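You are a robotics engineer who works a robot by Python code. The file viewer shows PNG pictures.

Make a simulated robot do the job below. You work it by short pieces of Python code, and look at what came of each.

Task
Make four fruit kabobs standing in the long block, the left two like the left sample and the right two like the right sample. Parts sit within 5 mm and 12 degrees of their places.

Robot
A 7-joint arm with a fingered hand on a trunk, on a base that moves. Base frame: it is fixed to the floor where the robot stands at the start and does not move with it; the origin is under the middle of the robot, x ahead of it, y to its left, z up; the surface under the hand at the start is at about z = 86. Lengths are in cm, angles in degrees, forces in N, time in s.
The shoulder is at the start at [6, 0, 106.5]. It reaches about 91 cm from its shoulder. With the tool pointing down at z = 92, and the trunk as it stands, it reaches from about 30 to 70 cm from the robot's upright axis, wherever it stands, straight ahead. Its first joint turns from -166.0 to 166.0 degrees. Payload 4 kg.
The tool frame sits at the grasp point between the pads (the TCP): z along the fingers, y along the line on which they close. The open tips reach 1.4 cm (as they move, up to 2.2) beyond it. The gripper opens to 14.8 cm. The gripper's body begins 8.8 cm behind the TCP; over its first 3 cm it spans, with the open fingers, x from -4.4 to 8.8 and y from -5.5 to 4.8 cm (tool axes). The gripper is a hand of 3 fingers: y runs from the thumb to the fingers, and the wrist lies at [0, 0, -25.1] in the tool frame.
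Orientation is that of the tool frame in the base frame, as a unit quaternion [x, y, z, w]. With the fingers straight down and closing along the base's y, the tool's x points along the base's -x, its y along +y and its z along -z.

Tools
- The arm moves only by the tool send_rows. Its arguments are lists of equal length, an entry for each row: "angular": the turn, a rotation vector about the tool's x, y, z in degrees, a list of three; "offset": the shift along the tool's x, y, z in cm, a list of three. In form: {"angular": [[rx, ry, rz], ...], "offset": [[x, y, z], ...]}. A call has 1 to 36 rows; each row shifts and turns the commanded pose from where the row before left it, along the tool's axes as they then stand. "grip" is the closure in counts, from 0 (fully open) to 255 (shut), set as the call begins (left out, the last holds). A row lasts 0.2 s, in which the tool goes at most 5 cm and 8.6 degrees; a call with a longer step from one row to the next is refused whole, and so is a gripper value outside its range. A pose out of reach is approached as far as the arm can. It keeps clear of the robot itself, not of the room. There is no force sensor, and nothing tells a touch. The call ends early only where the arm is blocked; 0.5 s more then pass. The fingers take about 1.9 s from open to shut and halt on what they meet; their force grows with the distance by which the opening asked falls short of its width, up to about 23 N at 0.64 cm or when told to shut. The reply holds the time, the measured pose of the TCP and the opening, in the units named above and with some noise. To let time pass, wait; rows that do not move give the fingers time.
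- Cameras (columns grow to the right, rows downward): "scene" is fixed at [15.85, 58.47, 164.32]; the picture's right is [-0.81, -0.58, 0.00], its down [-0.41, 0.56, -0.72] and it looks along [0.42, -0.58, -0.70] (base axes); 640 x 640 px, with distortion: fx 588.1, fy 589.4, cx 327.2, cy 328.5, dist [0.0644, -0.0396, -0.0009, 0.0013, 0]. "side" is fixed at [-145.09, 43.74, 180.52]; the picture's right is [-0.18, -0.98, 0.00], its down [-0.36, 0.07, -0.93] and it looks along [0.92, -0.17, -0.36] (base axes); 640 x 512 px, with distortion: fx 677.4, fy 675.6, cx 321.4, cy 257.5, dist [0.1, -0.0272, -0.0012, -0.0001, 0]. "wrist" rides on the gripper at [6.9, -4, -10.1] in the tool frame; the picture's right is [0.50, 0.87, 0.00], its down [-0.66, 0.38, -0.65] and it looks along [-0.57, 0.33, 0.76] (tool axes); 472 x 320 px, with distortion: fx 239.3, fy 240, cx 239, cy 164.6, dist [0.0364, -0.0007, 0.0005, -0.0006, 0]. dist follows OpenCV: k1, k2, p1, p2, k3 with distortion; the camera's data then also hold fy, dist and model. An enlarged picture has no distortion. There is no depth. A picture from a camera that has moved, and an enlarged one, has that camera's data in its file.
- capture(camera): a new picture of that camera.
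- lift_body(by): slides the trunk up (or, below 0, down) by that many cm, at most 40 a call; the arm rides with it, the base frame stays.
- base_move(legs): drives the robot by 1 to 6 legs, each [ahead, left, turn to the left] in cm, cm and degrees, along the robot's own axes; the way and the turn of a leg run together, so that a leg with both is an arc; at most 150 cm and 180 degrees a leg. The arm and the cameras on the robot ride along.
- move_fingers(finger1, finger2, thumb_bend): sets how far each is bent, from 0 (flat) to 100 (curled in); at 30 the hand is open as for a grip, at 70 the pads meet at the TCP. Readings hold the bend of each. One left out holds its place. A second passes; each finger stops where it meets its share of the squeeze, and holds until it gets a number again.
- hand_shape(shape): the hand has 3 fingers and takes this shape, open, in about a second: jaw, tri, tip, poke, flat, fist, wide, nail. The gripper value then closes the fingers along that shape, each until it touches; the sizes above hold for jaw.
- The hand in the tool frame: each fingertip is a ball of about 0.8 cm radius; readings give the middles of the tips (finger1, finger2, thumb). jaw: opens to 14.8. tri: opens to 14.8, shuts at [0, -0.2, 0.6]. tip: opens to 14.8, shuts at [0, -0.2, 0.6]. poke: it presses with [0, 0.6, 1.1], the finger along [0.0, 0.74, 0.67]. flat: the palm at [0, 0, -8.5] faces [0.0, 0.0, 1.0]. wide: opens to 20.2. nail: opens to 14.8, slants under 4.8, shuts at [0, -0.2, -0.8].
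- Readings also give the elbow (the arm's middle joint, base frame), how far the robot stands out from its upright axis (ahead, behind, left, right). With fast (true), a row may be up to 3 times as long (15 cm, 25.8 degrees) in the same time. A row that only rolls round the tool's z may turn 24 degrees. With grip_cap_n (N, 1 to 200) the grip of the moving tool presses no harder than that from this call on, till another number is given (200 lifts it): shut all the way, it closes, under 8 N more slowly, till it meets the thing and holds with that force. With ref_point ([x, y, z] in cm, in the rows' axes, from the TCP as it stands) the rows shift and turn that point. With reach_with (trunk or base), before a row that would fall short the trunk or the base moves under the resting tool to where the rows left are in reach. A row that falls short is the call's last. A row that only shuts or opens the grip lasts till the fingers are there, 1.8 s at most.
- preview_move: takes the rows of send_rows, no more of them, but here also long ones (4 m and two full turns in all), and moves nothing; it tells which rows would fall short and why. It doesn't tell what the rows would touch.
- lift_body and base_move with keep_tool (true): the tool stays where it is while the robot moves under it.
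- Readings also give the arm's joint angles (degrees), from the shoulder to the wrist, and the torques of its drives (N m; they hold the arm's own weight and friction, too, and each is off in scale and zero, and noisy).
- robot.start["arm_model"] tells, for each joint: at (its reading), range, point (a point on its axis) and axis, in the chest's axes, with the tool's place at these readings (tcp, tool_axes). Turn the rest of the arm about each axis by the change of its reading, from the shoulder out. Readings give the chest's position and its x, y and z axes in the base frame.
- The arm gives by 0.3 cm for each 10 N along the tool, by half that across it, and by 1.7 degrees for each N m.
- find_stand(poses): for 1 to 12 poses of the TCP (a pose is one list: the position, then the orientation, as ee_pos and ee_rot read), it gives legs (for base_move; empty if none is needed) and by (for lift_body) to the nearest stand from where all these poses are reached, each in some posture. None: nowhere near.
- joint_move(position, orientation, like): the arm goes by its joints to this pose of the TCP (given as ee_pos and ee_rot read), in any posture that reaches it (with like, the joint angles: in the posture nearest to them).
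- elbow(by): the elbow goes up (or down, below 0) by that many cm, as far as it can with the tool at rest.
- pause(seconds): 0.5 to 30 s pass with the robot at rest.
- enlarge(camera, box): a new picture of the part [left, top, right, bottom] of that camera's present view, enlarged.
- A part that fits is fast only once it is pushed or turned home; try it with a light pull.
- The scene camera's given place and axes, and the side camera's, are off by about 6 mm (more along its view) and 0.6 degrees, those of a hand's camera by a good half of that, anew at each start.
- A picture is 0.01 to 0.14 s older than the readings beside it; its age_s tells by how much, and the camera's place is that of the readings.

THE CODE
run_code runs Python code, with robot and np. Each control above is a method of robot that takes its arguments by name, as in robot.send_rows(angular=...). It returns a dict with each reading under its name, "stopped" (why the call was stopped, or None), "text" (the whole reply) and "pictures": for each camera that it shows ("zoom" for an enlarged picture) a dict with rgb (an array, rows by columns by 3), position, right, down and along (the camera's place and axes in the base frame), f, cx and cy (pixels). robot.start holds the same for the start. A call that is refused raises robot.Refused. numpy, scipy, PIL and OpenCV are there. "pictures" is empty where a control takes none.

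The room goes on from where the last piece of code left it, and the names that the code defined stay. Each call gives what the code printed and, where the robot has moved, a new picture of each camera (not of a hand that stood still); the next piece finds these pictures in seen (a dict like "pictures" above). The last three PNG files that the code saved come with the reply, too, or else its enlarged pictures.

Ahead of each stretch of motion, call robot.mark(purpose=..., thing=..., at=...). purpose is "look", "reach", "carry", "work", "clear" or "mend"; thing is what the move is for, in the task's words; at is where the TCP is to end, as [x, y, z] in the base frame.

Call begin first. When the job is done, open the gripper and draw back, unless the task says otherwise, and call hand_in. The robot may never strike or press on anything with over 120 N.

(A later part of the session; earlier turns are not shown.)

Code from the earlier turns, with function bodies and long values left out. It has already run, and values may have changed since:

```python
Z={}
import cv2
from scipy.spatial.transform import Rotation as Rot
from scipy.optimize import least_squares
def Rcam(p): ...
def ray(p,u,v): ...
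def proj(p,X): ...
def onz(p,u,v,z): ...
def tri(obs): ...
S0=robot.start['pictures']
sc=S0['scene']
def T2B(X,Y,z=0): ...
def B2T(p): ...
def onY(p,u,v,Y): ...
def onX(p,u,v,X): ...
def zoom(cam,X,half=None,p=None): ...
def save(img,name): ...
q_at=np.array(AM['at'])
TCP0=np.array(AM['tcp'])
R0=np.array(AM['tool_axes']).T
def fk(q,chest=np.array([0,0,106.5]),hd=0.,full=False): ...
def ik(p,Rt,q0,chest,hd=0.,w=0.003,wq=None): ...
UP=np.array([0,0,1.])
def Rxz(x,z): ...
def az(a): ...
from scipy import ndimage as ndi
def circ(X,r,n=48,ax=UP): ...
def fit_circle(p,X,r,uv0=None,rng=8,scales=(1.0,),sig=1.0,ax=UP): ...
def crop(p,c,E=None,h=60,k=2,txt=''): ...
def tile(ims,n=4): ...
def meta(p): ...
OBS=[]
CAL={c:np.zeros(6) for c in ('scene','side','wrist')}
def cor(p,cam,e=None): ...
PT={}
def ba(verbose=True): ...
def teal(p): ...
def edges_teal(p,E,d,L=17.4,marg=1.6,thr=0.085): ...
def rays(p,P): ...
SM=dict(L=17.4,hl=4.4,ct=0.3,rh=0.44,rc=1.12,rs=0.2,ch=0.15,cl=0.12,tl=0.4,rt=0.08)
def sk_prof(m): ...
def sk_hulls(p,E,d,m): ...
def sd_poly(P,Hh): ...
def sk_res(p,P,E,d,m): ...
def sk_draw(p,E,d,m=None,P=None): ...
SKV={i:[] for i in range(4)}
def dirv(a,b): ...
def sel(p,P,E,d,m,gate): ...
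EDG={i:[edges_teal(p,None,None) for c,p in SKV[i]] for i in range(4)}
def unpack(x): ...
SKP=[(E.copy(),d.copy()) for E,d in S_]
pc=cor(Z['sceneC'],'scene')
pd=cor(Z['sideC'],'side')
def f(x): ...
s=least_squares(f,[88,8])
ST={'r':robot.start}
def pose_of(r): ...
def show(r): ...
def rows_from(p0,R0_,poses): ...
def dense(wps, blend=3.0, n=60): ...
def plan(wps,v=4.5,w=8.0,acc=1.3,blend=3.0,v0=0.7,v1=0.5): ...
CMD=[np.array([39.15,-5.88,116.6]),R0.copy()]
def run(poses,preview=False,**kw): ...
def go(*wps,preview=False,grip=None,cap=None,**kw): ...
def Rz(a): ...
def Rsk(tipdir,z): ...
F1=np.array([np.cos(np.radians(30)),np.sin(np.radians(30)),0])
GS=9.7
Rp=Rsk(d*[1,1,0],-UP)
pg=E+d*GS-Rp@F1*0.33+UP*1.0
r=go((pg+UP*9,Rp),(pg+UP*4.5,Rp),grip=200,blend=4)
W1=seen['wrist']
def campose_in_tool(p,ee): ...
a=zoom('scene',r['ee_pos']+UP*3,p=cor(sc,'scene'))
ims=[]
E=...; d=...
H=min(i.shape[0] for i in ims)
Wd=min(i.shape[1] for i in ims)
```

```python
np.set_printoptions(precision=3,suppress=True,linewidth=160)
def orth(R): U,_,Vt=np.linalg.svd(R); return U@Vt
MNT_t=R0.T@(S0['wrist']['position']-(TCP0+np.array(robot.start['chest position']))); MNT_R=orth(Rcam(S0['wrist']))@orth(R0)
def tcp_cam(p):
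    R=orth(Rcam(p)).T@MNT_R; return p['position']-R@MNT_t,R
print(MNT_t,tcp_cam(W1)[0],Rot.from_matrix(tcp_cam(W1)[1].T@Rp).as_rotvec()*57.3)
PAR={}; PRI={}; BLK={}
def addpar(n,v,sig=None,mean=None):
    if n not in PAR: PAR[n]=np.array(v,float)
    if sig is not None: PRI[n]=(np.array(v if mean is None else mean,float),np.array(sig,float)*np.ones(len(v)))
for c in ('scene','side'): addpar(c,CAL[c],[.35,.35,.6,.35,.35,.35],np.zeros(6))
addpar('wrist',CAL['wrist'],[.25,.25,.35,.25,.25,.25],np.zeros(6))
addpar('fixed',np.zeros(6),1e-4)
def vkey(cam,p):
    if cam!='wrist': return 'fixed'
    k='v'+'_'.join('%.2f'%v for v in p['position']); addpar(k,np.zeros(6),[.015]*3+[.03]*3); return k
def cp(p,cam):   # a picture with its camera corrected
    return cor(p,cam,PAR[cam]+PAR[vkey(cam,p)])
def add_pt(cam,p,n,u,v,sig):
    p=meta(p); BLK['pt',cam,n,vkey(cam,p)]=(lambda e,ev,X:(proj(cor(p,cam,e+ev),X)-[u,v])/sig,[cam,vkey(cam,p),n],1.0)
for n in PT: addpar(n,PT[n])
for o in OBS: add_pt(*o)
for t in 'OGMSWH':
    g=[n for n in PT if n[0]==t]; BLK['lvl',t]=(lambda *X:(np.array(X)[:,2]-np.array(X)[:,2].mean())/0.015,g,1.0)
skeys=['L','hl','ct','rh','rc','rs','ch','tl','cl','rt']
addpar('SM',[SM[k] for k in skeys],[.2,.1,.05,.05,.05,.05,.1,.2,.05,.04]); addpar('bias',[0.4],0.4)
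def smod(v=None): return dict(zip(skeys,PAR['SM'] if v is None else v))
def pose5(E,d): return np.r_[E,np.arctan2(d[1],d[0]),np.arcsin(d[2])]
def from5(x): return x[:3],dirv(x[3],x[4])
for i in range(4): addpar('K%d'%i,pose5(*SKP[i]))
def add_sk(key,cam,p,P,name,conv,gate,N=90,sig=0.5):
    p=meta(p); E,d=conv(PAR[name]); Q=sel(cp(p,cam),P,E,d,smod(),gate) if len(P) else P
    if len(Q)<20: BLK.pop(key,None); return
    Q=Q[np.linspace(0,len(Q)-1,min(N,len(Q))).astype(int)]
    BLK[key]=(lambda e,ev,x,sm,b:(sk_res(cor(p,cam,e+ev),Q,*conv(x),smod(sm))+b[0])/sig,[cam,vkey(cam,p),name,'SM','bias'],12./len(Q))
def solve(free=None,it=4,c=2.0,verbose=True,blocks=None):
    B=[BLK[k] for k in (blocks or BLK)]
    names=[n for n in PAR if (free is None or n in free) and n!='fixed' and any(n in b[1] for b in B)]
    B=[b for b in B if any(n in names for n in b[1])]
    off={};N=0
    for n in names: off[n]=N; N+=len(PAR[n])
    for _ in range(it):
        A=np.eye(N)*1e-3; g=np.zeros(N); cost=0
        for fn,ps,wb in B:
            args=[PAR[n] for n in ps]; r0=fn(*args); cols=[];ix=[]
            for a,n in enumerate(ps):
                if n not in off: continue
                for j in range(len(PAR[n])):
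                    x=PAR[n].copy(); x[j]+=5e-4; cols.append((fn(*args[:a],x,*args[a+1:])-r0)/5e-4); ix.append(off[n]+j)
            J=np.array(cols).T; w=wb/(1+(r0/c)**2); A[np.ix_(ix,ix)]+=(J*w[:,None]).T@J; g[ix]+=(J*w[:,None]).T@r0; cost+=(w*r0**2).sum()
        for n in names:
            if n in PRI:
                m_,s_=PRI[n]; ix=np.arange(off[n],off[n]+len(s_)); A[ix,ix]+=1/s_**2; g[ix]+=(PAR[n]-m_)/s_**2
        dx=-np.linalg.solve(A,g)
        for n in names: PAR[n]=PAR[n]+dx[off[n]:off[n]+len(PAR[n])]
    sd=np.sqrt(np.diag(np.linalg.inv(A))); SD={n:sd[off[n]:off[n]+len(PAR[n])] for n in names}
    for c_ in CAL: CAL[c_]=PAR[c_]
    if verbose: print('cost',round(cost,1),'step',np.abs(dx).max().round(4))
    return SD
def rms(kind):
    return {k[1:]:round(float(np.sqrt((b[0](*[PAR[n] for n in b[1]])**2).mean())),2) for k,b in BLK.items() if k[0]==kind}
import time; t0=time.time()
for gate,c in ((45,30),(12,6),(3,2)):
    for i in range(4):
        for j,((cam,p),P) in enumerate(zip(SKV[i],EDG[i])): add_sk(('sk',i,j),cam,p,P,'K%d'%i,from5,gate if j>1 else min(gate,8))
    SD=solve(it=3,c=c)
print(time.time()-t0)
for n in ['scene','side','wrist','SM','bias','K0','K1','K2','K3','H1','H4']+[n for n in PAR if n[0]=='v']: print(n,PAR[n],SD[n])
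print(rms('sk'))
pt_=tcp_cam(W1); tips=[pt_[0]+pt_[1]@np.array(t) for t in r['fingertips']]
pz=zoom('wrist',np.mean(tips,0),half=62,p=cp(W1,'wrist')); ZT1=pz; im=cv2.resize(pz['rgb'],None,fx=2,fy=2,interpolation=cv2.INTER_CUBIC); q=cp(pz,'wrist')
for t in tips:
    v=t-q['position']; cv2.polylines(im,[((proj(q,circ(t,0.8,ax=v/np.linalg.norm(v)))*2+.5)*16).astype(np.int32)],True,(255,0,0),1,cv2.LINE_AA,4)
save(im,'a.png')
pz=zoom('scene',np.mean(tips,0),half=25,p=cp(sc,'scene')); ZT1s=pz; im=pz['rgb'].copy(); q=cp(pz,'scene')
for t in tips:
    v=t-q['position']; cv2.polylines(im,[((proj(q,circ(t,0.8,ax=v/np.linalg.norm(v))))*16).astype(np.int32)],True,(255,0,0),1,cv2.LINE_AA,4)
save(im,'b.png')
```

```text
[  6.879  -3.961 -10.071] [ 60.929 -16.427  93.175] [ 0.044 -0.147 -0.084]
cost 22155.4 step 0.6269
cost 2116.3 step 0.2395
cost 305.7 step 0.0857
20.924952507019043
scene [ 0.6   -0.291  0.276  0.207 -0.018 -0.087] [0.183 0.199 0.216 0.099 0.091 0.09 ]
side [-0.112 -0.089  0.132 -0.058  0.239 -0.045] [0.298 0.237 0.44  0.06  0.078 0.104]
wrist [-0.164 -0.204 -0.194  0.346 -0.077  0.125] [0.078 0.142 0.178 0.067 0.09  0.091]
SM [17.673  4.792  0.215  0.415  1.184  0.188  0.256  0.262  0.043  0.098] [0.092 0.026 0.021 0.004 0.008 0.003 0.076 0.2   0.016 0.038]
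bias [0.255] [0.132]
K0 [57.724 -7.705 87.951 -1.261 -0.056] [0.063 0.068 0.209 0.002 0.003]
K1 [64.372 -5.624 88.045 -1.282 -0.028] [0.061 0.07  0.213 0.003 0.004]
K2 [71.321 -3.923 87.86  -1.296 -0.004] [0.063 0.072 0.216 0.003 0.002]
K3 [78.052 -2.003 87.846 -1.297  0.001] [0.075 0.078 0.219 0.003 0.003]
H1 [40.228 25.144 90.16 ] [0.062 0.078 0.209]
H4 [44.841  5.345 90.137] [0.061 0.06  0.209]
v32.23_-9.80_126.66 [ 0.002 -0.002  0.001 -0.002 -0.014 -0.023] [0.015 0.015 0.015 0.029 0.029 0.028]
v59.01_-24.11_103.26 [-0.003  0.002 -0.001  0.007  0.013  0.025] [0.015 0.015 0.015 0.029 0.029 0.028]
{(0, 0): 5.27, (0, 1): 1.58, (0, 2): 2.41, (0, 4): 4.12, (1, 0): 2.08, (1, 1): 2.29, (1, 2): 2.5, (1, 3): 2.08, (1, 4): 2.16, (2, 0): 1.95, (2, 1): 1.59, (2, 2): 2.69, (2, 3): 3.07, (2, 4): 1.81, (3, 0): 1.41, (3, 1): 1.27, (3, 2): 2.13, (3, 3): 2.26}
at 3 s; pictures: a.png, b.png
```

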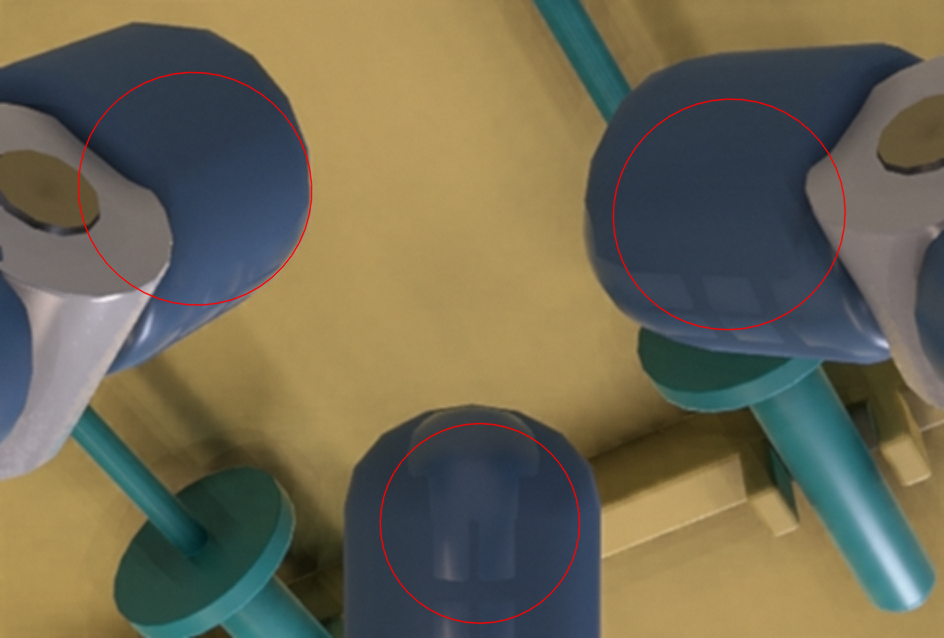

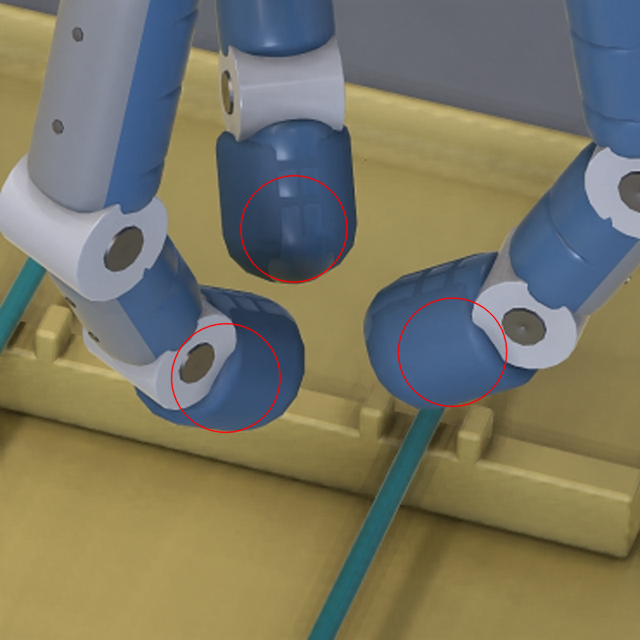

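```python
def match(p,P,E,d,m,rng=50,gate=4):
    if len(P)<20: return P
    H,W=p['rgb'].shape[:2] if 'rgb' in p else (640,640); pad=rng+10
    im=np.zeros((H+2*pad,W+2*pad),np.uint8)
    for h in sk_hulls(p,E,d,m): cv2.fillConvexPoly(im,np.clip((h+pad)*16,-1e6,1e6).astype(np.int32),1,cv2.LINE_8,4)
    D=ndi.distance_transform_edt(im)+ndi.distance_transform_edt(1-im); Sx=np.exp(-(D/3.0)**2)
    Pi=np.round(P[::2]).astype(int)+pad; g=np.arange(-rng,rng+1,1); best=(-1,0,0)
    for dy in g:
        s_=Sx[(Pi[:,1]-dy)[None,:],Pi[:,0][None,:]-g[:,None]].sum(1)*(1-0.15*(g**2+dy**2)/rng**2); i=s_.argmax()
        if s_[i]>best[0]: best=(s_[i],g[i],dy)
    sh=np.array(best[1:]); return P[np.abs(sk_res(p,P-sh,E,d,m))<gate]
for i in range(4): PAR['K%d'%i]=pose5(*SKP[i])
PAR['scene']=np.array([0.1,-0.13,-0.01,0.18,0.06,-0.29]); PAR['side']=np.array([-0.07,-0.16,-0.09,-0.1,0.11,-0.14]); PAR['wrist']=np.array([0.02,-0.05,0.15,0.33,0.03,0.])
for n in PT: PAR[n]=PT[n].copy()
PAR['SM']=np.array([17.4,4.75,0.24,0.43,1.2,0.19,0.25,0.3,0.1,0.08])
BLK['lvlK']=(lambda *K:np.r_[(np.array(K)[:,2]-np.array(K)[:,2].mean())/0.02,np.array(K)[:,4]/0.004],['K%d'%i for i in range(4)],1.0)
for i in range(4):
    for j,((cam,p),P) in enumerate(zip(SKV[i],EDG[i])):
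        Q=match(cp(p,cam),P,*from5(PAR['K%d'%i]),smod(),rng=50 if j>1 else 4); add_sk(('sk',i,j),cam,p,Q,'K%d'%i,from5,1e3)
SD=solve(it=4,c=200); SD=solve(it=2,c=5)
for gate in (4,2.5):
    for i in range(4):
        for j,((cam,p),P) in enumerate(zip(SKV[i],EDG[i])): add_sk(('sk',i,j),cam,p,P,'K%d'%i,from5,gate)
    SD=solve(it=3,c=2)
def rep(ns):
    for n in ns: print(n,PAR[n],SD.get(n))
rep(['scene','side','wrist','SM','bias','K0','K1','K2','K3','H1','H4']+[n for n in PAR if n[0]=='v']); print(rms('sk'))
def drawtips(pz,cam,tips,k=1,rad=0.8):
    im=cv2.resize(pz['rgb'],None,fx=k,fy=k,interpolation=cv2.INTER_CUBIC); q=cp(pz,cam)
    for t in tips:
        v=t-q['position']; cv2.polylines(im,[((proj(q,circ(t,rad,ax=v/np.linalg.norm(v)))*k+(k-1)/2)*16).astype(np.int32)],True,(255,0,0),1,cv2.LINE_AA,4)
    return im
save(drawtips(ZT1,'wrist',tips,2),'a.png'); save(drawtips(ZT1s,'scene',tips),'b.png')
ims=[sk_draw(cp(p,c),*from5(PAR['K%d'%i]),smod()) for i in range(3) for c,p in SKV[i][2:]]
save(tile([i[:H,:Wd] for i in ims],3),'c.png')
```

```text
cost 593.9 step 0.0377
cost 363.3 step 0.042
cost 172.4 step 0.0346
cost 137.3 step 0.0414
scene [ 0.245 -0.33   0.099  0.115  0.226 -0.24 ] [0.161 0.19  0.211 0.086 0.083 0.084]
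side [-0.042 -0.214 -0.205 -0.124  0.214 -0.096] [0.297 0.24  0.428 0.058 0.078 0.101]
wrist [-0.138 -0.325 -0.106  0.345  0.011  0.079] [0.074 0.152 0.179 0.06  0.081 0.085]
SM [17.221  4.677  0.309  0.43   1.182  0.188  0.236  0.345  0.138  0.074] [0.092 0.024 0.013 0.004 0.006 0.002 0.03  0.094 0.022 0.03 ]
bias [0.288] [0.109]
K0 [57.644 -7.565 87.781 -1.298  0.   ] [0.058 0.062 0.221 0.002 0.002]
K1 [64.374 -5.684 87.786 -1.298  0.001] [0.057 0.062 0.222 0.002 0.002]
K2 [71.099 -3.805 87.797 -1.299  0.001] [0.06  0.064 0.224 0.002 0.002]
K3 [77.837 -1.936 87.785 -1.298  0.002] [0.067 0.071 0.224 0.003 0.002]
H1 [40.115 25.195 90.044] [0.055 0.07  0.219]
H4 [44.721  5.362 90.043] [0.053 0.056 0.219]
v32.23_-9.80_126.66 [ 0.002 -0.002  0.001  0.011 -0.006 -0.   ] [0.015 0.015 0.015 0.028 0.028 0.027]
v59.01_-24.11_103.26 [-0.002  0.001 -0.001 -0.006  0.006  0.001] [0.015 0.015 0.015 0.028 0.028 0.027]
{(0, 0): 0.82, (0, 1): 0.88, (0, 2): 2.01, (0, 4): 0.87, (1, 0): 0.86, (1, 1): 1.25, (1, 2): 1.45, (1, 3): 0.83, (1, 4): 0.98, (2, 0): 0.65, (2, 1): 1.07, (2, 2): 1.78, (2, 3): 1.62, (2, 4): 1.17, (3, 0): 0.49, (3, 1): 1.15, (3, 2): 1.3, (3, 3): 1.01, (0, 3): 0.23}
at 3 s; pictures: a.png, b.png, c.png
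```

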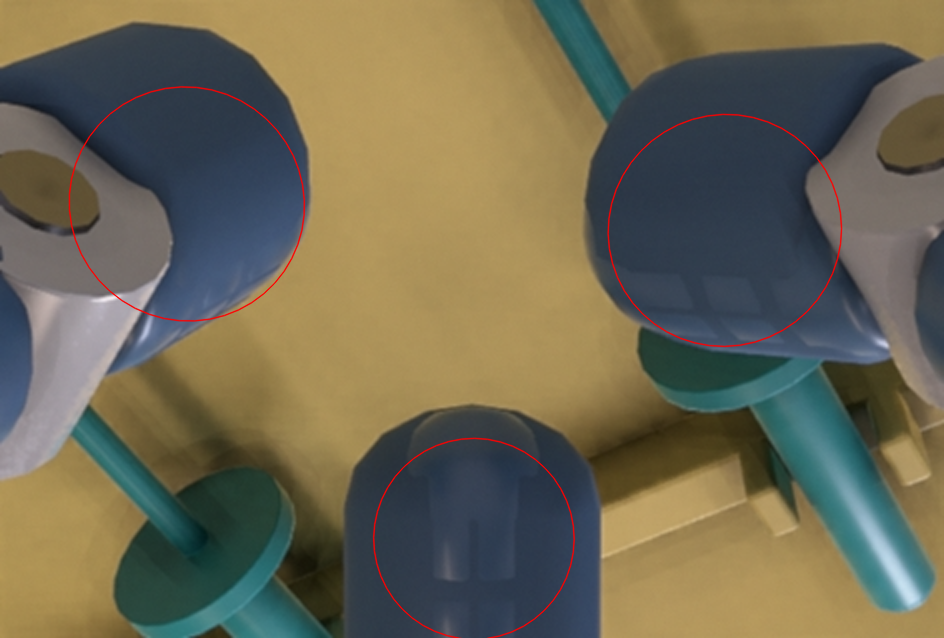

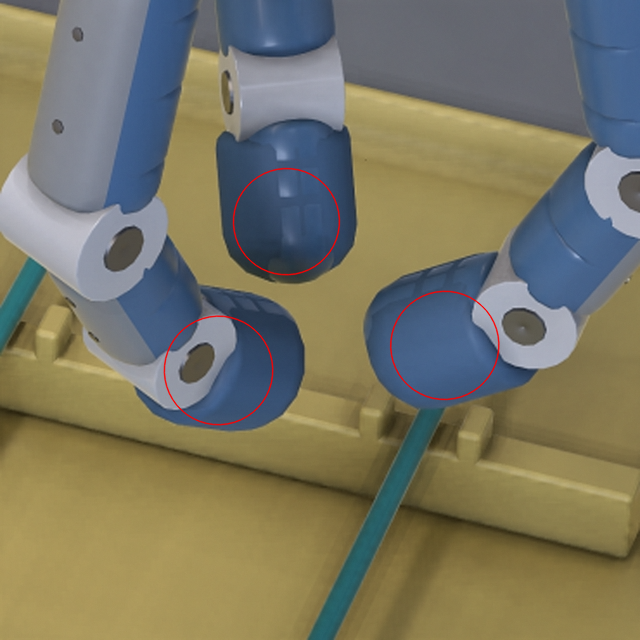

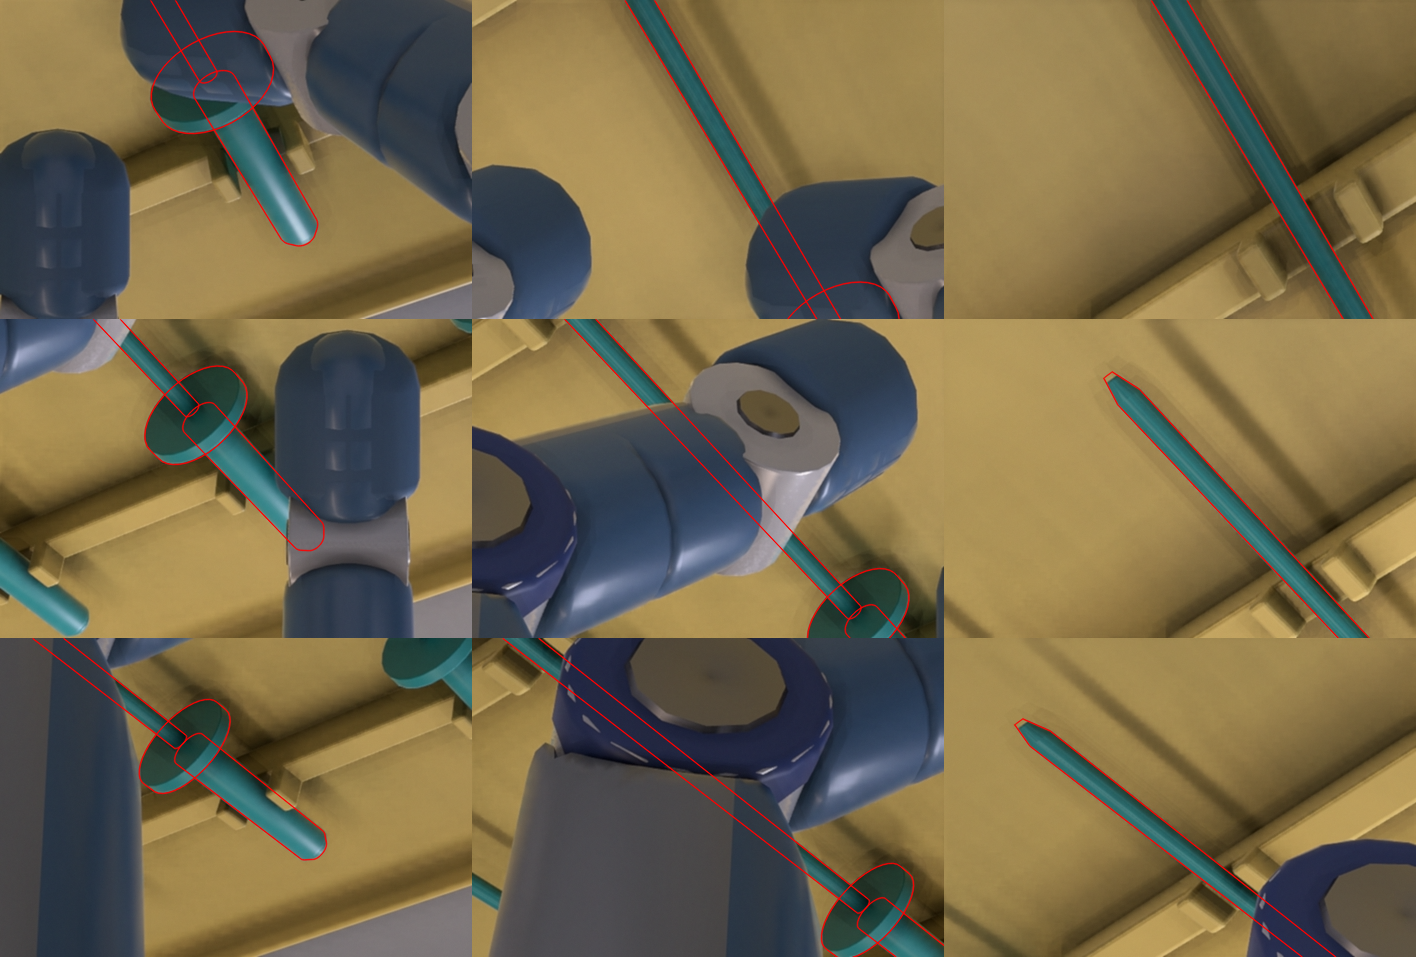

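```python
def edges_mask(p,t,thr):
    t=ndi.gaussian_filter(t,0.8); m=(t>thr).astype(np.uint8)
    cs,_=cv2.findContours(m,cv2.RETR_LIST,cv2.CHAIN_APPROX_NONE); cs=[c[:,0,:] for c in cs if len(c)>40]
    if not cs: return np.zeros((0,2))
    P=np.vstack(cs).astype(float); H,W=m.shape; P=P[(P[:,0]>4)&(P[:,1]>4)&(P[:,0]<W-5)&(P[:,1]<H-5)]
    gx=ndi.gaussian_filter(t,1.2,order=(0,1)); gy=ndi.gaussian_filter(t,1.2,order=(1,0))
    ii=(P[:,1].astype(int),P[:,0].astype(int)); n=np.c_[gx[ii],gy[ii]]; n/=np.linalg.norm(n,axis=1)[:,None]+1e-9
    s=np.linspace(-4,4,33); Q=P[:,None,:]+n[:,None,:]*s[None,:,None]; im=p['rgb'].astype(float)
    col=np.stack([ndi.map_coordinates(im[...,k],[Q[...,1],Q[...,0]],order=1) for k in range(3)],-1)
    a=col[:,:4].mean(1); b=col[:,-4:].mean(1); w=((col-a[:,None])*(b-a)[:,None]).sum(-1)/(((b-a)**2).sum(-1)[:,None]+1e-6)
    return P+n*(4-np.clip(w,0,1).mean(1)*8.25+0.125)[:,None]
def blue(p):
    im=p['rgb'].astype(float); return (im[...,2]-im[...,0])/(im.sum(-1)+20)
FD=[np.array([np.cos(np.radians(a)),np.sin(np.radians(a)),0]) for a in (30,150,270)]
tl=np.array(r['fingertips']); tl=np.array([FD[k]*(tl[k]@FD[k])+UP*tl[k][2] for k in range(3)]); tl[:2,2]=tl[:2,2].mean()
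addpar('FG',[1.03,1.03,-0.2,-0.2,1.2,1.1],[.2,.2,.3,.3,.3,.3])   # radius (fingers, thumb), shift along the link, slant
def cap_res(q,P,fg,k,both=False):
    j=int(k==2); ax=pt_[1]@(-FD[k]*np.sin(fg[4+j])+UP*np.cos(fg[4+j])); c=pt_[0]+pt_[1]@tl[k]+ax*fg[2+j]
    o,D=rays(q,P); w=o-c; b=D@ax; s=np.minimum(((w@ax)-b*(D@w))/(1-b*b),0); v=c+s[:,None]*ax-o
    res=(np.linalg.norm(v-D*(v*D).sum(1)[:,None],axis=1)-fg[j])*q['f']/np.linalg.norm(c-o)
    return (res,s) if both else res
for gate in (0.3,0.12,0.06):
    for cam,pz in (('wrist',ZT1),('scene',ZT1s)):
        P=edges_mask(pz,blue(pz),0.03); 
        ys=ndi.maximum_filter(-blue(pz),9)[P[:,1].astype(int),P[:,0].astype(int)]; P=P[ys>0.1]   # against the yellow tray only
        for k in range(3):
            q=cp(pz,cam); res,s=cap_res(q,P,PAR['FG'],k,True); sc_=q['f']/np.linalg.norm(tips[k]-q['position'])
            Q=P[(np.abs(res)<gate*sc_)&(s>-0.9)]; Q=Q[::max(1,len(Q)//80)]
            BLK['tip',cam,k]=((lambda pz,Q,k,cam,sg:lambda e,ev,fg:cap_res(cor(pz,cam,e+ev),Q,fg,k)/sg)(meta(pz),Q,k,cam,0.02*sc_),[cam,vkey(cam,pz),'FG'],8./len(Q))
    SD=solve(it=2,c=gate*30)
rep(['scene','side','wrist','SM','FG','K0','K1','K2','K3','H1','H4','O1','M1','G1','W1','S1']); print(rms('tip'))
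save(drawtips(ZT1,'wrist',tips,2),'a.png'); save(drawtips(ZT1s,'scene',tips),'b.png')
```

```text
cost 904.7 step 0.0728
cost 378.0 step 0.0557
cost 178.9 step 0.0132
scene [ 0.104 -0.235  0.384  0.113  0.248 -0.168] [0.142 0.154 0.161 0.081 0.069 0.058]
side [-0.359 -0.259  0.417 -0.144  0.265 -0.025] [0.232 0.205 0.381 0.053 0.059 0.093]
wrist [-0.101 -0.202  0.074  0.395  0.039  0.172] [0.024 0.023 0.035 0.056 0.056 0.065]
SM [17.182  4.658  0.313  0.429  1.177  0.188  0.228  0.359  0.136  0.067] [0.096 0.024 0.013 0.004 0.006 0.002 0.031 0.1   0.022 0.031]
FG [ 1.03   1.03  -0.077 -0.019  0.925  0.808] [0.005 0.008 0.02  0.023 0.02  0.044]
K0 [57.673 -7.401 87.764 -1.299  0.   ] [0.016 0.028 0.02  0.001 0.002]
K1 [64.386 -5.538 87.765 -1.3    0.002] [0.019 0.028 0.022 0.002 0.002]
K2 [71.092 -3.676 87.77  -1.3    0.001] [0.026 0.03  0.023 0.002 0.002]
K3 [77.817 -1.828 87.753 -1.299  0.001] [0.037 0.037 0.027 0.002 0.002]
H1 [40.219 25.294 90.055] [0.046 0.062 0.042]
H4 [44.799  5.506 90.035] [0.028 0.033 0.039]
O1 [85.567 21.474 88.498] [0.081 0.059 0.052]
M1 [74.815 19.176 88.887] [0.061 0.051 0.048]
G1 [81.976 18.918 88.79 ] [0.071 0.055 0.047]
W1 [64.973 27.388 88.885] [0.062 0.06  0.047]
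S1 [75.182 24.176 89.49 ] [0.069 0.056 0.046]
{('wrist', 0): 1.23, ('wrist', 1): 1.34, ('wrist', 2): 2.0, ('scene', 0): 1.29, ('scene', 1): 1.34, ('scene', 2): 1.45}
at 3 s; pictures: a.png, b.png
```

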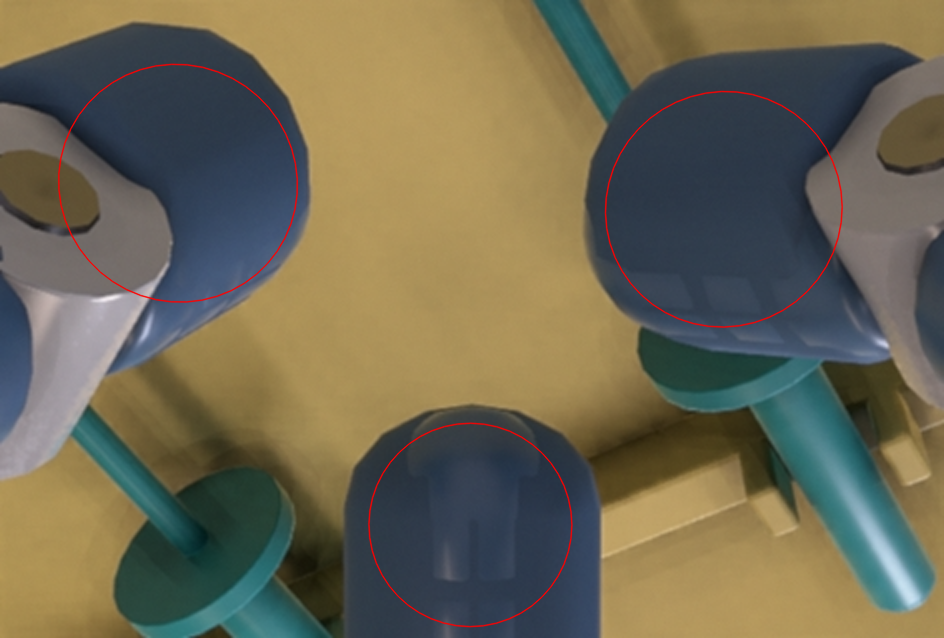

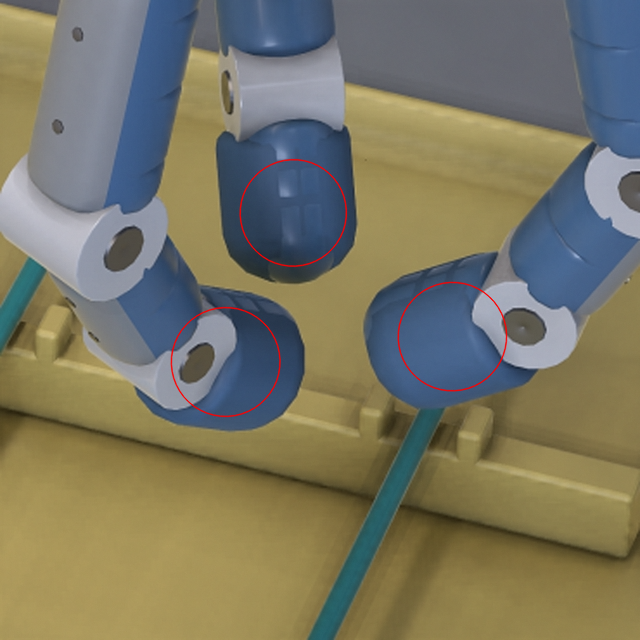

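```python
CMD[0]=np.array([60.929,-16.427,93.15])
GS=9.4
E,d=from5(PAR['K0']); Rp=Rsk(d*[1,1,0],-UP)
pg=E+d*GS-Rp@F1*0.45+UP*0.47
r=go((pg+UP*2.5,Rp),(pg,Rp),grip=190,blend=1.5,v=2.0)
show(r); print(pg,tcp_cam(seen['wrist'])[0])
def snap(cam,X,half=None):
    p=robot.capture(camera=cam)['pictures'][cam]; return zoom(cam,X,half,cp(p,cam))
Wn=robot.capture(camera='wrist')['pictures']['wrist']; print(tcp_cam(Wn)[0])
a=snap('wrist',E+d*GS,62); b=snap('scene',E+d*GS,35)
save(sk_draw(cp(a,'wrist'),E,d,smod()),'a.png'); save(b['rgb'],'b.png')
```

```text
{'stopped': None, 'time': 3.9, 'ee_pos': [60.81, -16.41, 88.31], 'ee_rot': [-0.389, 0.921, -0.001, -0.001], 'gripper_width': 3.87, 'fingertips': [[2.25, 1.32, 0.6], [-2.38, 1.35, 0.55], [-0.05, -2.62, 0.57]], 'joint angles': [10.4, 48.2, -10.5, 72.2, 8.8, 60.4, -157.7], 'joint torques': [-0.14, -19.02, -0.87, -6.19, -0.05, -0.13, 0.01], 'elbow': [32.82, -5.91, 126.27], 'chest position': [-0.01, 0.03, 106.46]}
[ 60.63  -16.335  88.234] [ 60.929 -16.427  93.175]
[ 60.844 -16.36   88.296]
at 4 s; pictures: scene, wrist, side, a.png, b.png
```

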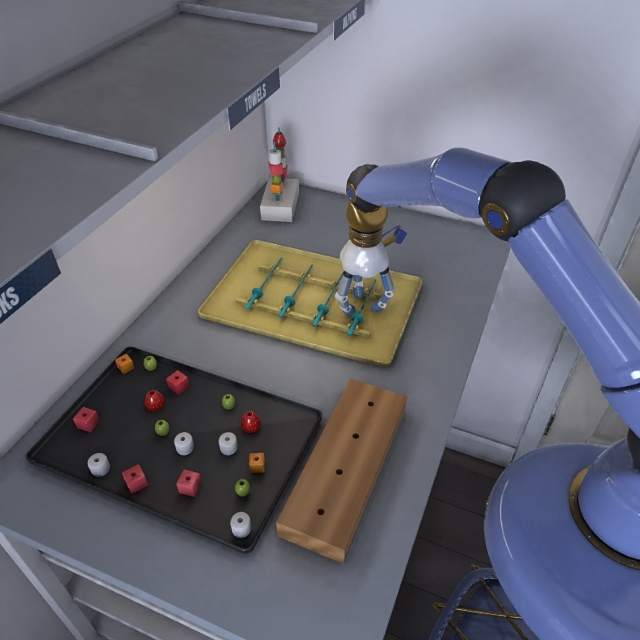

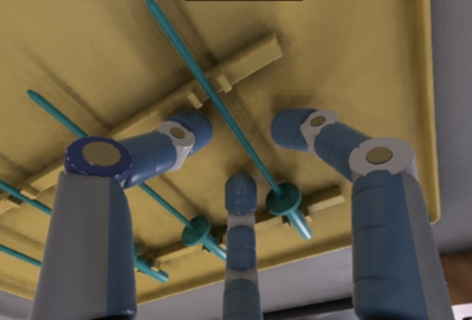

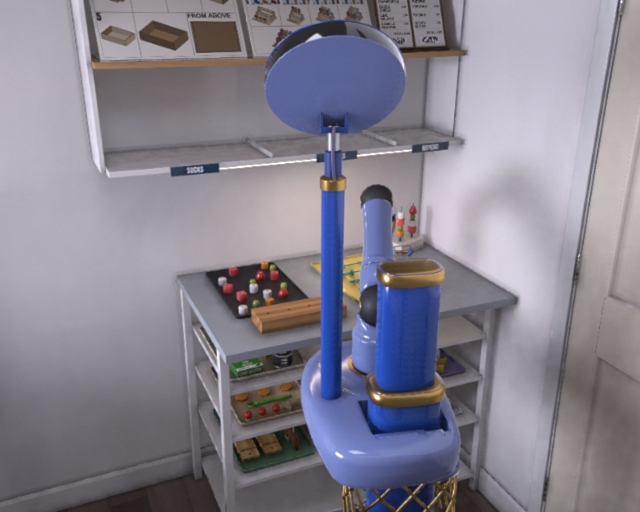

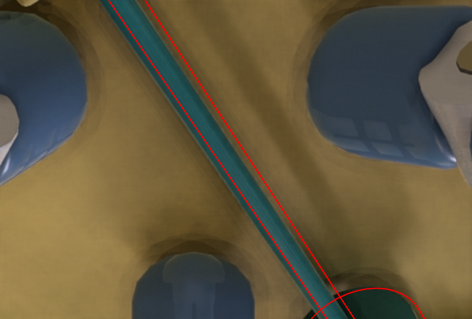

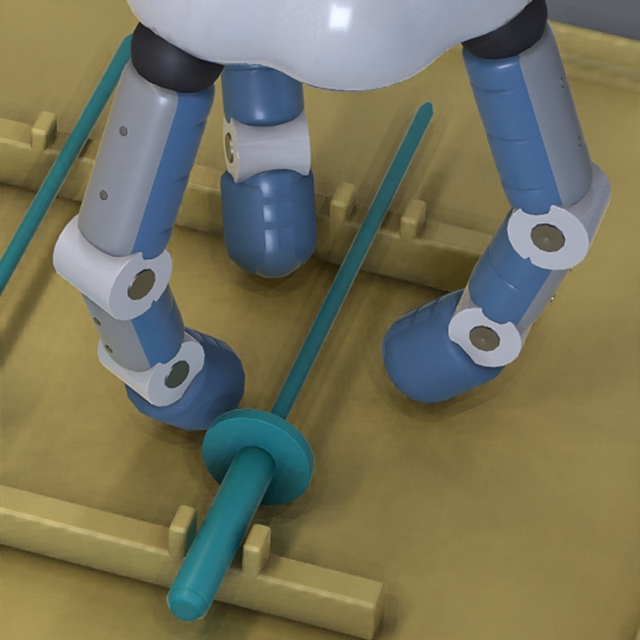

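```python
W2=seen['wrist']; print(tcp_cam(W2)[0],W2['age_s'],Rot.from_matrix(tcp_cam(W2)[1].T@Rp).as_rotvec()*57.3)
a=snap('wrist',E+d*GS,62); print(tcp_cam(a)[0])
save(sk_draw(cp(a,'wrist'),E,d,smod()),'a.png')
print(fk(r['joint angles'],r['chest position'])[0])
```

```text
[ 60.844 -16.36   88.296] 0.03 [ 0.01  -0.202  0.265]
[ 60.844 -16.36   88.296]
[ 60.809 -16.281  88.323]
at 4 s; pictures: a.png
```

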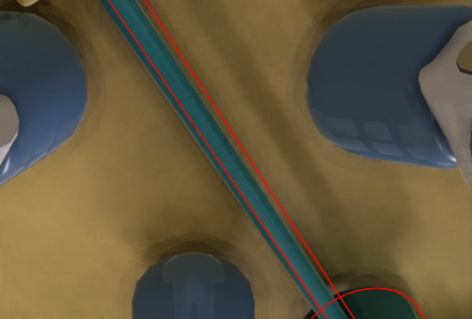

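```python
for i in range(3):
    r=robot.pause(seconds=0.5); w=robot.capture(camera='wrist')['pictures']['wrist']
    a=zoom('wrist',E+d*GS,62,cp(W2,'wrist')); P=edges_teal(a,None,None); Q=P[(P[:,1]>60)&(P[:,1]<200)]
    print(r['ee_pos'],r['ee_rot'],tcp_cam(w)[0],Rot.from_matrix(tcp_cam(w)[1].T@Rp).as_rotvec()*57.3,fk(r['joint angles'],r['chest position'])[0],r['fingertips'],Q.mean(0))
save(sk_draw(cp(a,'wrist'),E,d,smod()),'a.png')
```

```text
[60.81, -16.39, 88.36] [-0.389, 0.921, 0.0, 0.0] [ 60.846 -16.343  88.346] [-0.053 -0.165  0.268] [ 60.755 -16.274  88.371] [[2.25, 1.32, 0.6], [-2.38, 1.35, 0.55], [-0.05, -2.62, 0.57]] [206.46  129.944]
[60.81, -16.39, 88.36] [-0.389, 0.921, 0.0, 0.0] [ 60.847 -16.343  88.346] [-0.058 -0.161  0.269] [ 60.755 -16.274  88.371] [[2.25, 1.32, 0.6], [-2.38, 1.35, 0.55], [-0.05, -2.62, 0.57]] [206.879 129.945]
[60.81, -16.39, 88.36] [-0.389, 0.921, 0.0, 0.0] [ 60.846 -16.343  88.346] [-0.054 -0.166  0.272] [ 60.755 -16.274  88.371] [[2.25, 1.32, 0.6], [-2.38, 1.35, 0.55], [-0.05, -2.62, 0.57]] [206.745 129.941]
at 5 s; pictures: scene, wrist, side, a.png
```

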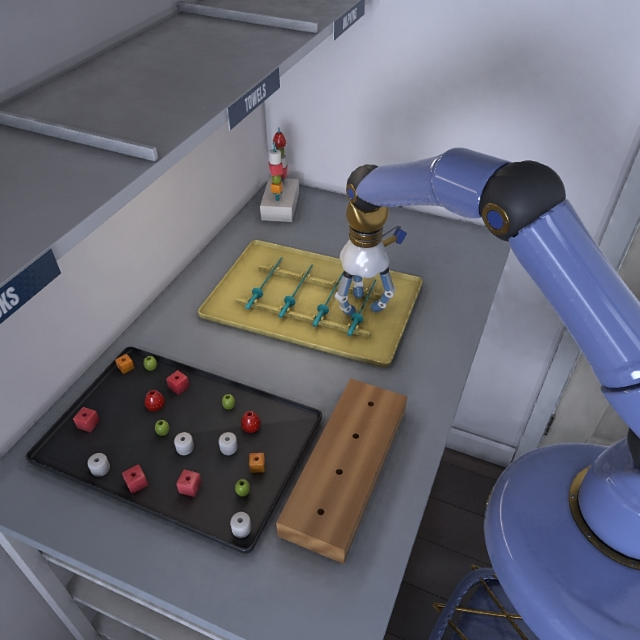

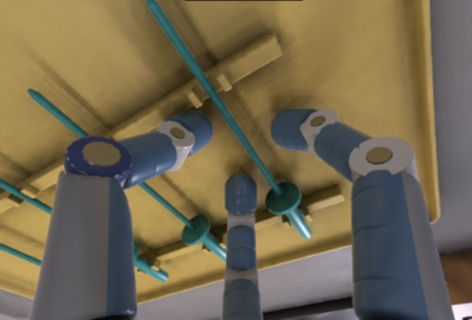

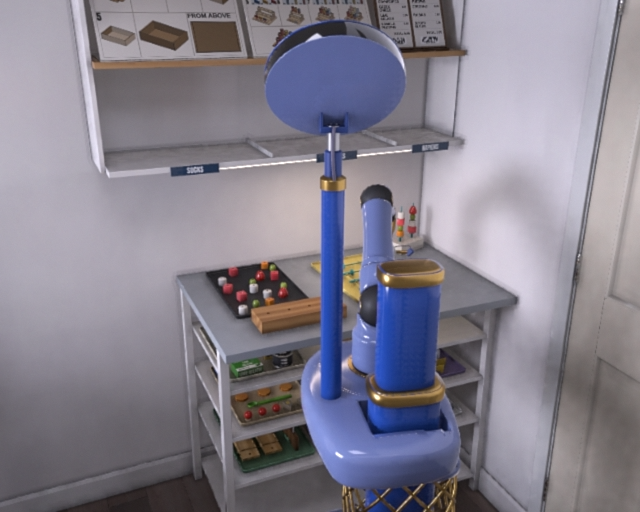

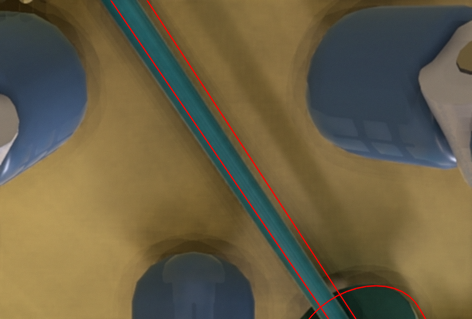

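```python
def vkey(cam,p):
    if cam!='wrist': return 'fixed'
    k='v'+'_'.join('%.2f'%v for v in p['position']); addpar(k,np.zeros(6),[.06]*3+[.1]*3); return k
W2=seen['wrist']
for n in PAR:
    if n[0]=='v': PRI[n]=(np.zeros(6),np.array([.06]*3+[.1]*3))
def tcp_true(p,ev=None):
    ev=PAR[vkey('wrist',p)] if ev is None else ev
    return tcp_cam(cor(meta(p),'wrist',ev))
def tipsym(r):
    t=np.array(r['fingertips']); return np.array([FD[k]*(t[k]@FD[k])+UP*t[k][2] for k in range(3)])
def cap_res2(q,P,fg,k,pose,tl,both=False):
    rho=tl[k]@FD[k]; sl=fg[4]+fg[5]*(2.0-rho)
    ax=pose[1]@(-FD[k]*np.sin(sl)+UP*np.cos(sl)); c=pose[0]+pose[1]@tl[k]+ax*fg[2]
    o,D=rays(q,P); w=o-c; b=D@ax; s=np.minimum(((w@ax)-b*(D@w))/(1-b*b),0); v=c+s[:,None]*ax-o
    res=(np.linalg.norm(v-D*(v*D).sum(1)[:,None],axis=1)-fg[0])*q['f']/np.linalg.norm(c-o)
    return (res,s) if both else res
PAR['FG']=np.array([1.03,1.03,-0.05,0,0.92,0.15]); PRI['FG']=(PAR['FG'].copy(),np.array([.1,.1,.2,.1,.2,.1]))
def add_tips(tag,Wv,tl,pics,gate,yellow=True):
    vk=vkey('wrist',Wv); Wm=meta(Wv)
    for cam,pz in pics:
        P=edges_mask(pz,blue(pz),0.03)
        if yellow: P=P[ndi.maximum_filter(-blue(pz),9)[P[:,1].astype(int),P[:,0].astype(int)]>0.1]
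        for k in range(3):
            q=cp(pz,cam); pose=tcp_true(Wv); res,s=cap_res2(q,P,PAR['FG'],k,pose,tl,True); sc_=q['f']/np.linalg.norm(pose[0]-q['position'])
            Q=P[(np.abs(res)<gate*sc_)&(s>-0.9)]; Q=Q[::max(1,len(Q)//60)]
            if len(Q)<10: continue
            BLK['tip',tag,cam,k]=((lambda pz,Q,k,cam,sg:lambda e,ev,fg:cap_res2(cor(pz,cam,e+ev*(cam=='wrist')),Q,fg,k,tcp_true(Wm,ev),tl)/sg)(meta(pz),Q,k,cam,0.025*sc_),[cam,vk,'FG'],5./len(Q))
for k in [k for k in BLK if k[0]=='tip']: del BLK[k]
tl1=tl.copy(); tl2=tipsym(r)
ZT2=snap('wrist',E+d*GS,70); ZT2s=snap('scene',E+d*GS,28)
for i in range(3):
    E_,d_=from5(PAR['K%d'%i])
    for s_ in (2.5,9,15.5):
        u,v=proj(cp(W2,'wrist'),E_+d_*s_)
        if 5<u<467 and 5<v<315:
            p=zoom('wrist',E_+d_*s_,half=55,p=cp(W2,'wrist')); SKV[i].append(('wrist',p)); EDG[i].append(edges_teal(p,None,None)); j=len(SKV[i])-1
            add_sk(('sk',i,j),'wrist',p,match(cp(p,'wrist'),EDG[i][j],E_,d_,smod(),rng=20),'K%d'%i,from5,1e3)
for gate,c in ((0.2,10),(0.08,2)):
    add_tips(1,W1,tl1,[('wrist',ZT1),('scene',ZT1s)],gate); add_tips(2,W2,tl2,[('wrist',ZT2),('scene',ZT2s)],gate)
    SD=solve(it=3,c=c)
rep(['scene','side','wrist','SM','FG','K0','K3','H1','H4']+[n for n in SD if n[0]=='v']); print(rms('tip'))
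pt,Rt=tcp_true(W2); E,d=from5(PAR['K0']); print('tcp',pt,'shaft in tool',Rt.T@(E+d*GS-pt),Rt.T@d)
```

```text
cost 1019.6 step 0.0985
cost 293.1 step 0.0147
scene [ 0.02  -0.351  0.116  0.1    0.271 -0.187] [0.149 0.153 0.203 0.077 0.074 0.068]
side [-0.313 -0.278  0.06  -0.125  0.249 -0.045] [0.257 0.209 0.438 0.054 0.067 0.094]
wrist [-0.076 -0.174 -0.019  0.284 -0.048  0.164] [0.021 0.023 0.038 0.081 0.085 0.075]
SM [17.129  4.661  0.312  0.423  1.18   0.184  0.208  0.304  0.125  0.093] [0.038 0.023 0.01  0.003 0.004 0.002 0.026 0.021 0.02  0.007]
FG [ 1.035  1.03  -0.199  0.     0.84  -0.083] [0.006 0.1   0.019 0.1   0.027 0.056]
K0 [57.721 -7.429 87.841 -1.299  0.   ] [0.042 0.046 0.048 0.002 0.002]
K3 [77.898 -1.829 87.849 -1.299  0.001] [0.065 0.059 0.052 0.002 0.002]
H1 [40.25  25.323 90.1  ] [0.066 0.08  0.058]
H4 [44.827  5.505 90.097] [0.048 0.051 0.056]
v32.23_-9.80_126.66 [ 0.038 -0.018  0.014  0.062  0.012 -0.029] [0.048 0.044 0.049 0.07  0.067 0.062]
v59.01_-24.11_103.26 [-0.089 -0.006 -0.019  0.005  0.068 -0.017] [0.039 0.04  0.038 0.064 0.063 0.058]
v58.91_-24.01_98.44 [ 0.065 -0.01  -0.006 -0.025  0.012 -0.055] [0.039 0.041 0.039 0.064 0.063 0.059]
{(1, 'wrist', 0): 0.95, (1, 'wrist', 1): 1.63, (1, 'wrist', 2): 1.43, (1, 'scene', 0): 1.51, (1, 'scene', 1): 1.81, (1, 'scene', 2): 1.56, (2, 'wrist', 0): 1.27, (2, 'wrist', 1): 1.5, (2, 'wrist', 2): 2.0, (2, 'scene', 0): 1.97, (2, 'scene', 1): 1.92, (2, 'scene', 2): 1.69}
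tcp [ 60.779 -16.334  88.347] shaft in tool [0.479 0.28  0.504] [ 0.505 -0.863  0.002]
at 5 s; pictures: 148_zoom.png, 149_zoom.png, 150_zoom.png
```

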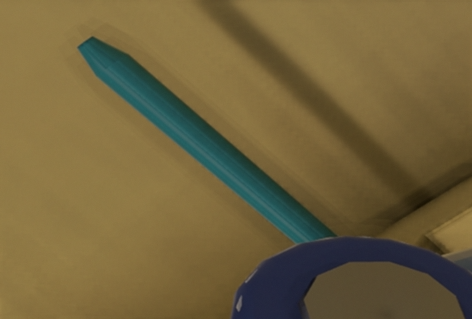

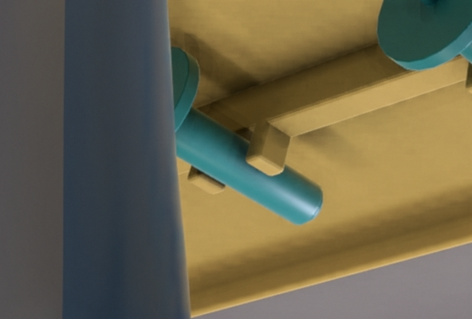

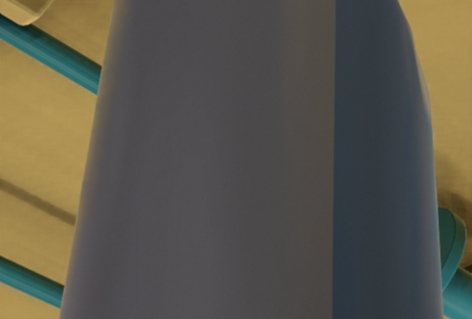

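```python
p1=CMD[0]+Rp@F1*0.1-UP*0.08
r=run([(p1,Rp)]+[(p1,Rp)]*3,grip=255,grip_cap_n=7)
print(r['text'])
a=snap('wrist',E+d*GS,70); b=snap('scene',E+d*GS,45)
save(sk_draw(cp(a,'wrist'),E,d,smod()),'a.png'); save(sk_draw(cp(b,'scene'),E,d,smod()),'b.png')
```

```text
time: 6.7
ee_pos: [60.72, -16.24, 88.26]
ee_rot: [-0.389, 0.921, 0.0, 0.0]
gripper_width: 1.26
shape: jaw
bend: [67.0, 67.0, 67.0]
fingertips: [[1.15, 0.71, 0.59], [-1.21, 0.68, 0.61], [0.06, -1.4, 0.55]]
joint angles: [10.4, 48.0, -10.5, 72.8, 8.8, 60.0, -157.8]
joint torques: [0.06, -18.47, -1.21, -6.55, -0.06, -0.07, 0.0]
elbow: [32.89, -5.51, 126.38]
joints allow a turn about the tool's z of: [360.0, -50.0]
trunk travel left (down, up): [-50.0, 9.0]
robot x, y, heading: [0.08, 0.51, -0.0]
stands out: [65.9, 28.5, 32.7, 26.9]
chest position: [-0.03, 0.03, 106.46]
chest axes: [[1.0, 0.0, -0.0001], [0.0, 1.0, 0.0], [0.0001, 0.0, 1.0]]
at 7 s; pictures: scene, wrist, side, a.png, b.png
```

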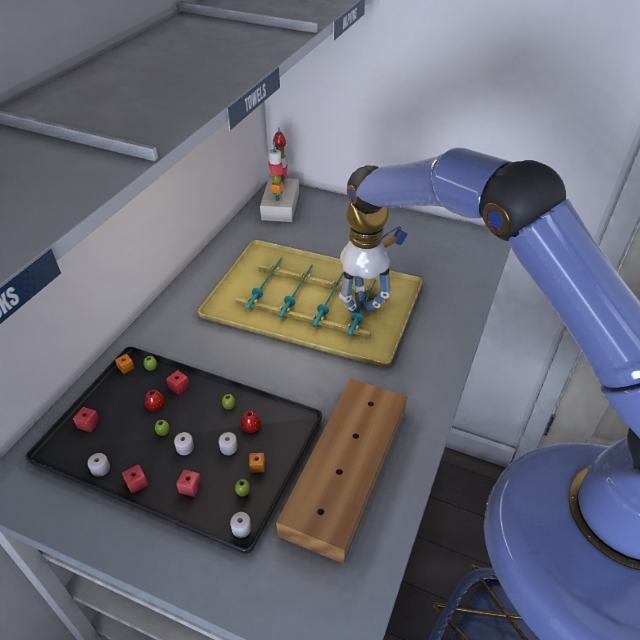

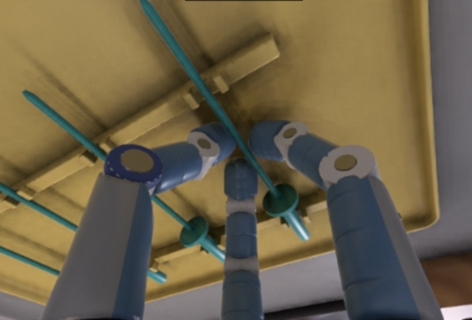

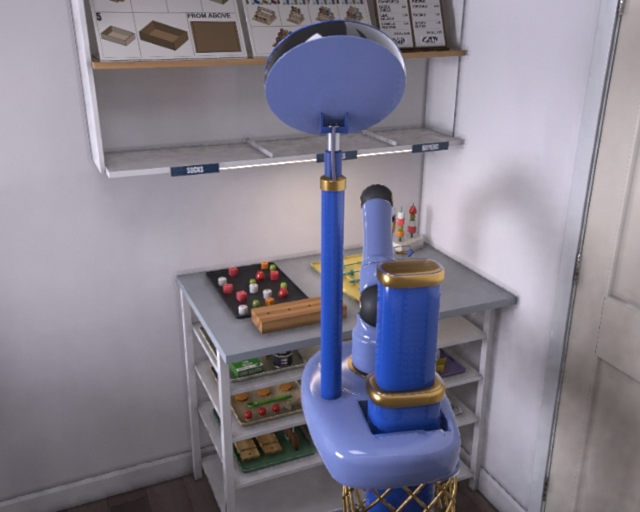

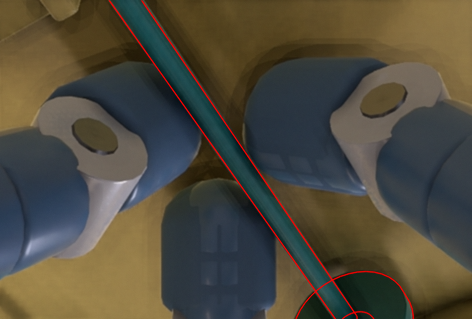

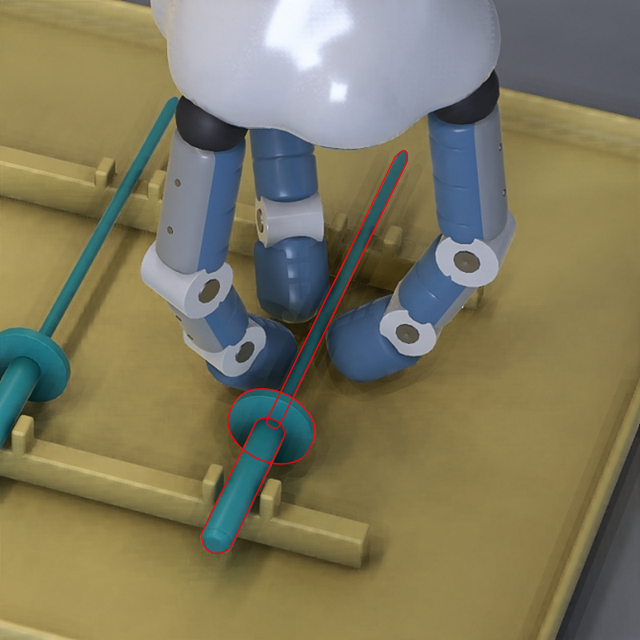

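```python
robot.mark(purpose='carry',thing='skewer',at=(PAR['H1']+UP*6.3).tolist())
r=go((CMD[0]+UP*4,Rp),v=1.5,v0=0.3,acc=0.5,v1=0.8)
show(r)
a=snap('wrist',E+d*GS+UP*4,150); b=snap('scene',E+d*GS+UP*4,50)
save(sk_draw(cp(a,'wrist'),E+UP*4,d,smod()),'a.png'); save(sk_draw(cp(b,'scene'),E+UP*4,d,smod()),'b.png')
```

```text
{'stopped': None, 'time': 8.0, 'ee_pos': [60.53, -16.27, 92.18], 'ee_rot': [-0.389, 0.921, -0.001, 0.0], 'gripper_width': 0.05, 'fingertips': [[0.53, 0.39, 0.45], [-0.5, 0.29, 0.42], [-0.01, -0.69, 0.46]], 'joint angles': [10.6, 44.9, -10.4, 71.0, 8.0, 64.8, -157.3], 'joint torques': [0.57, -17.46, -1.02, -6.73, -0.08, -0.03, -0.06], 'elbow': [31.75, -5.37, 127.63], 'chest position': [-0.03, 0.04, 106.46]}
at 8 s; pictures: scene, wrist, side, a.png, b.png
```

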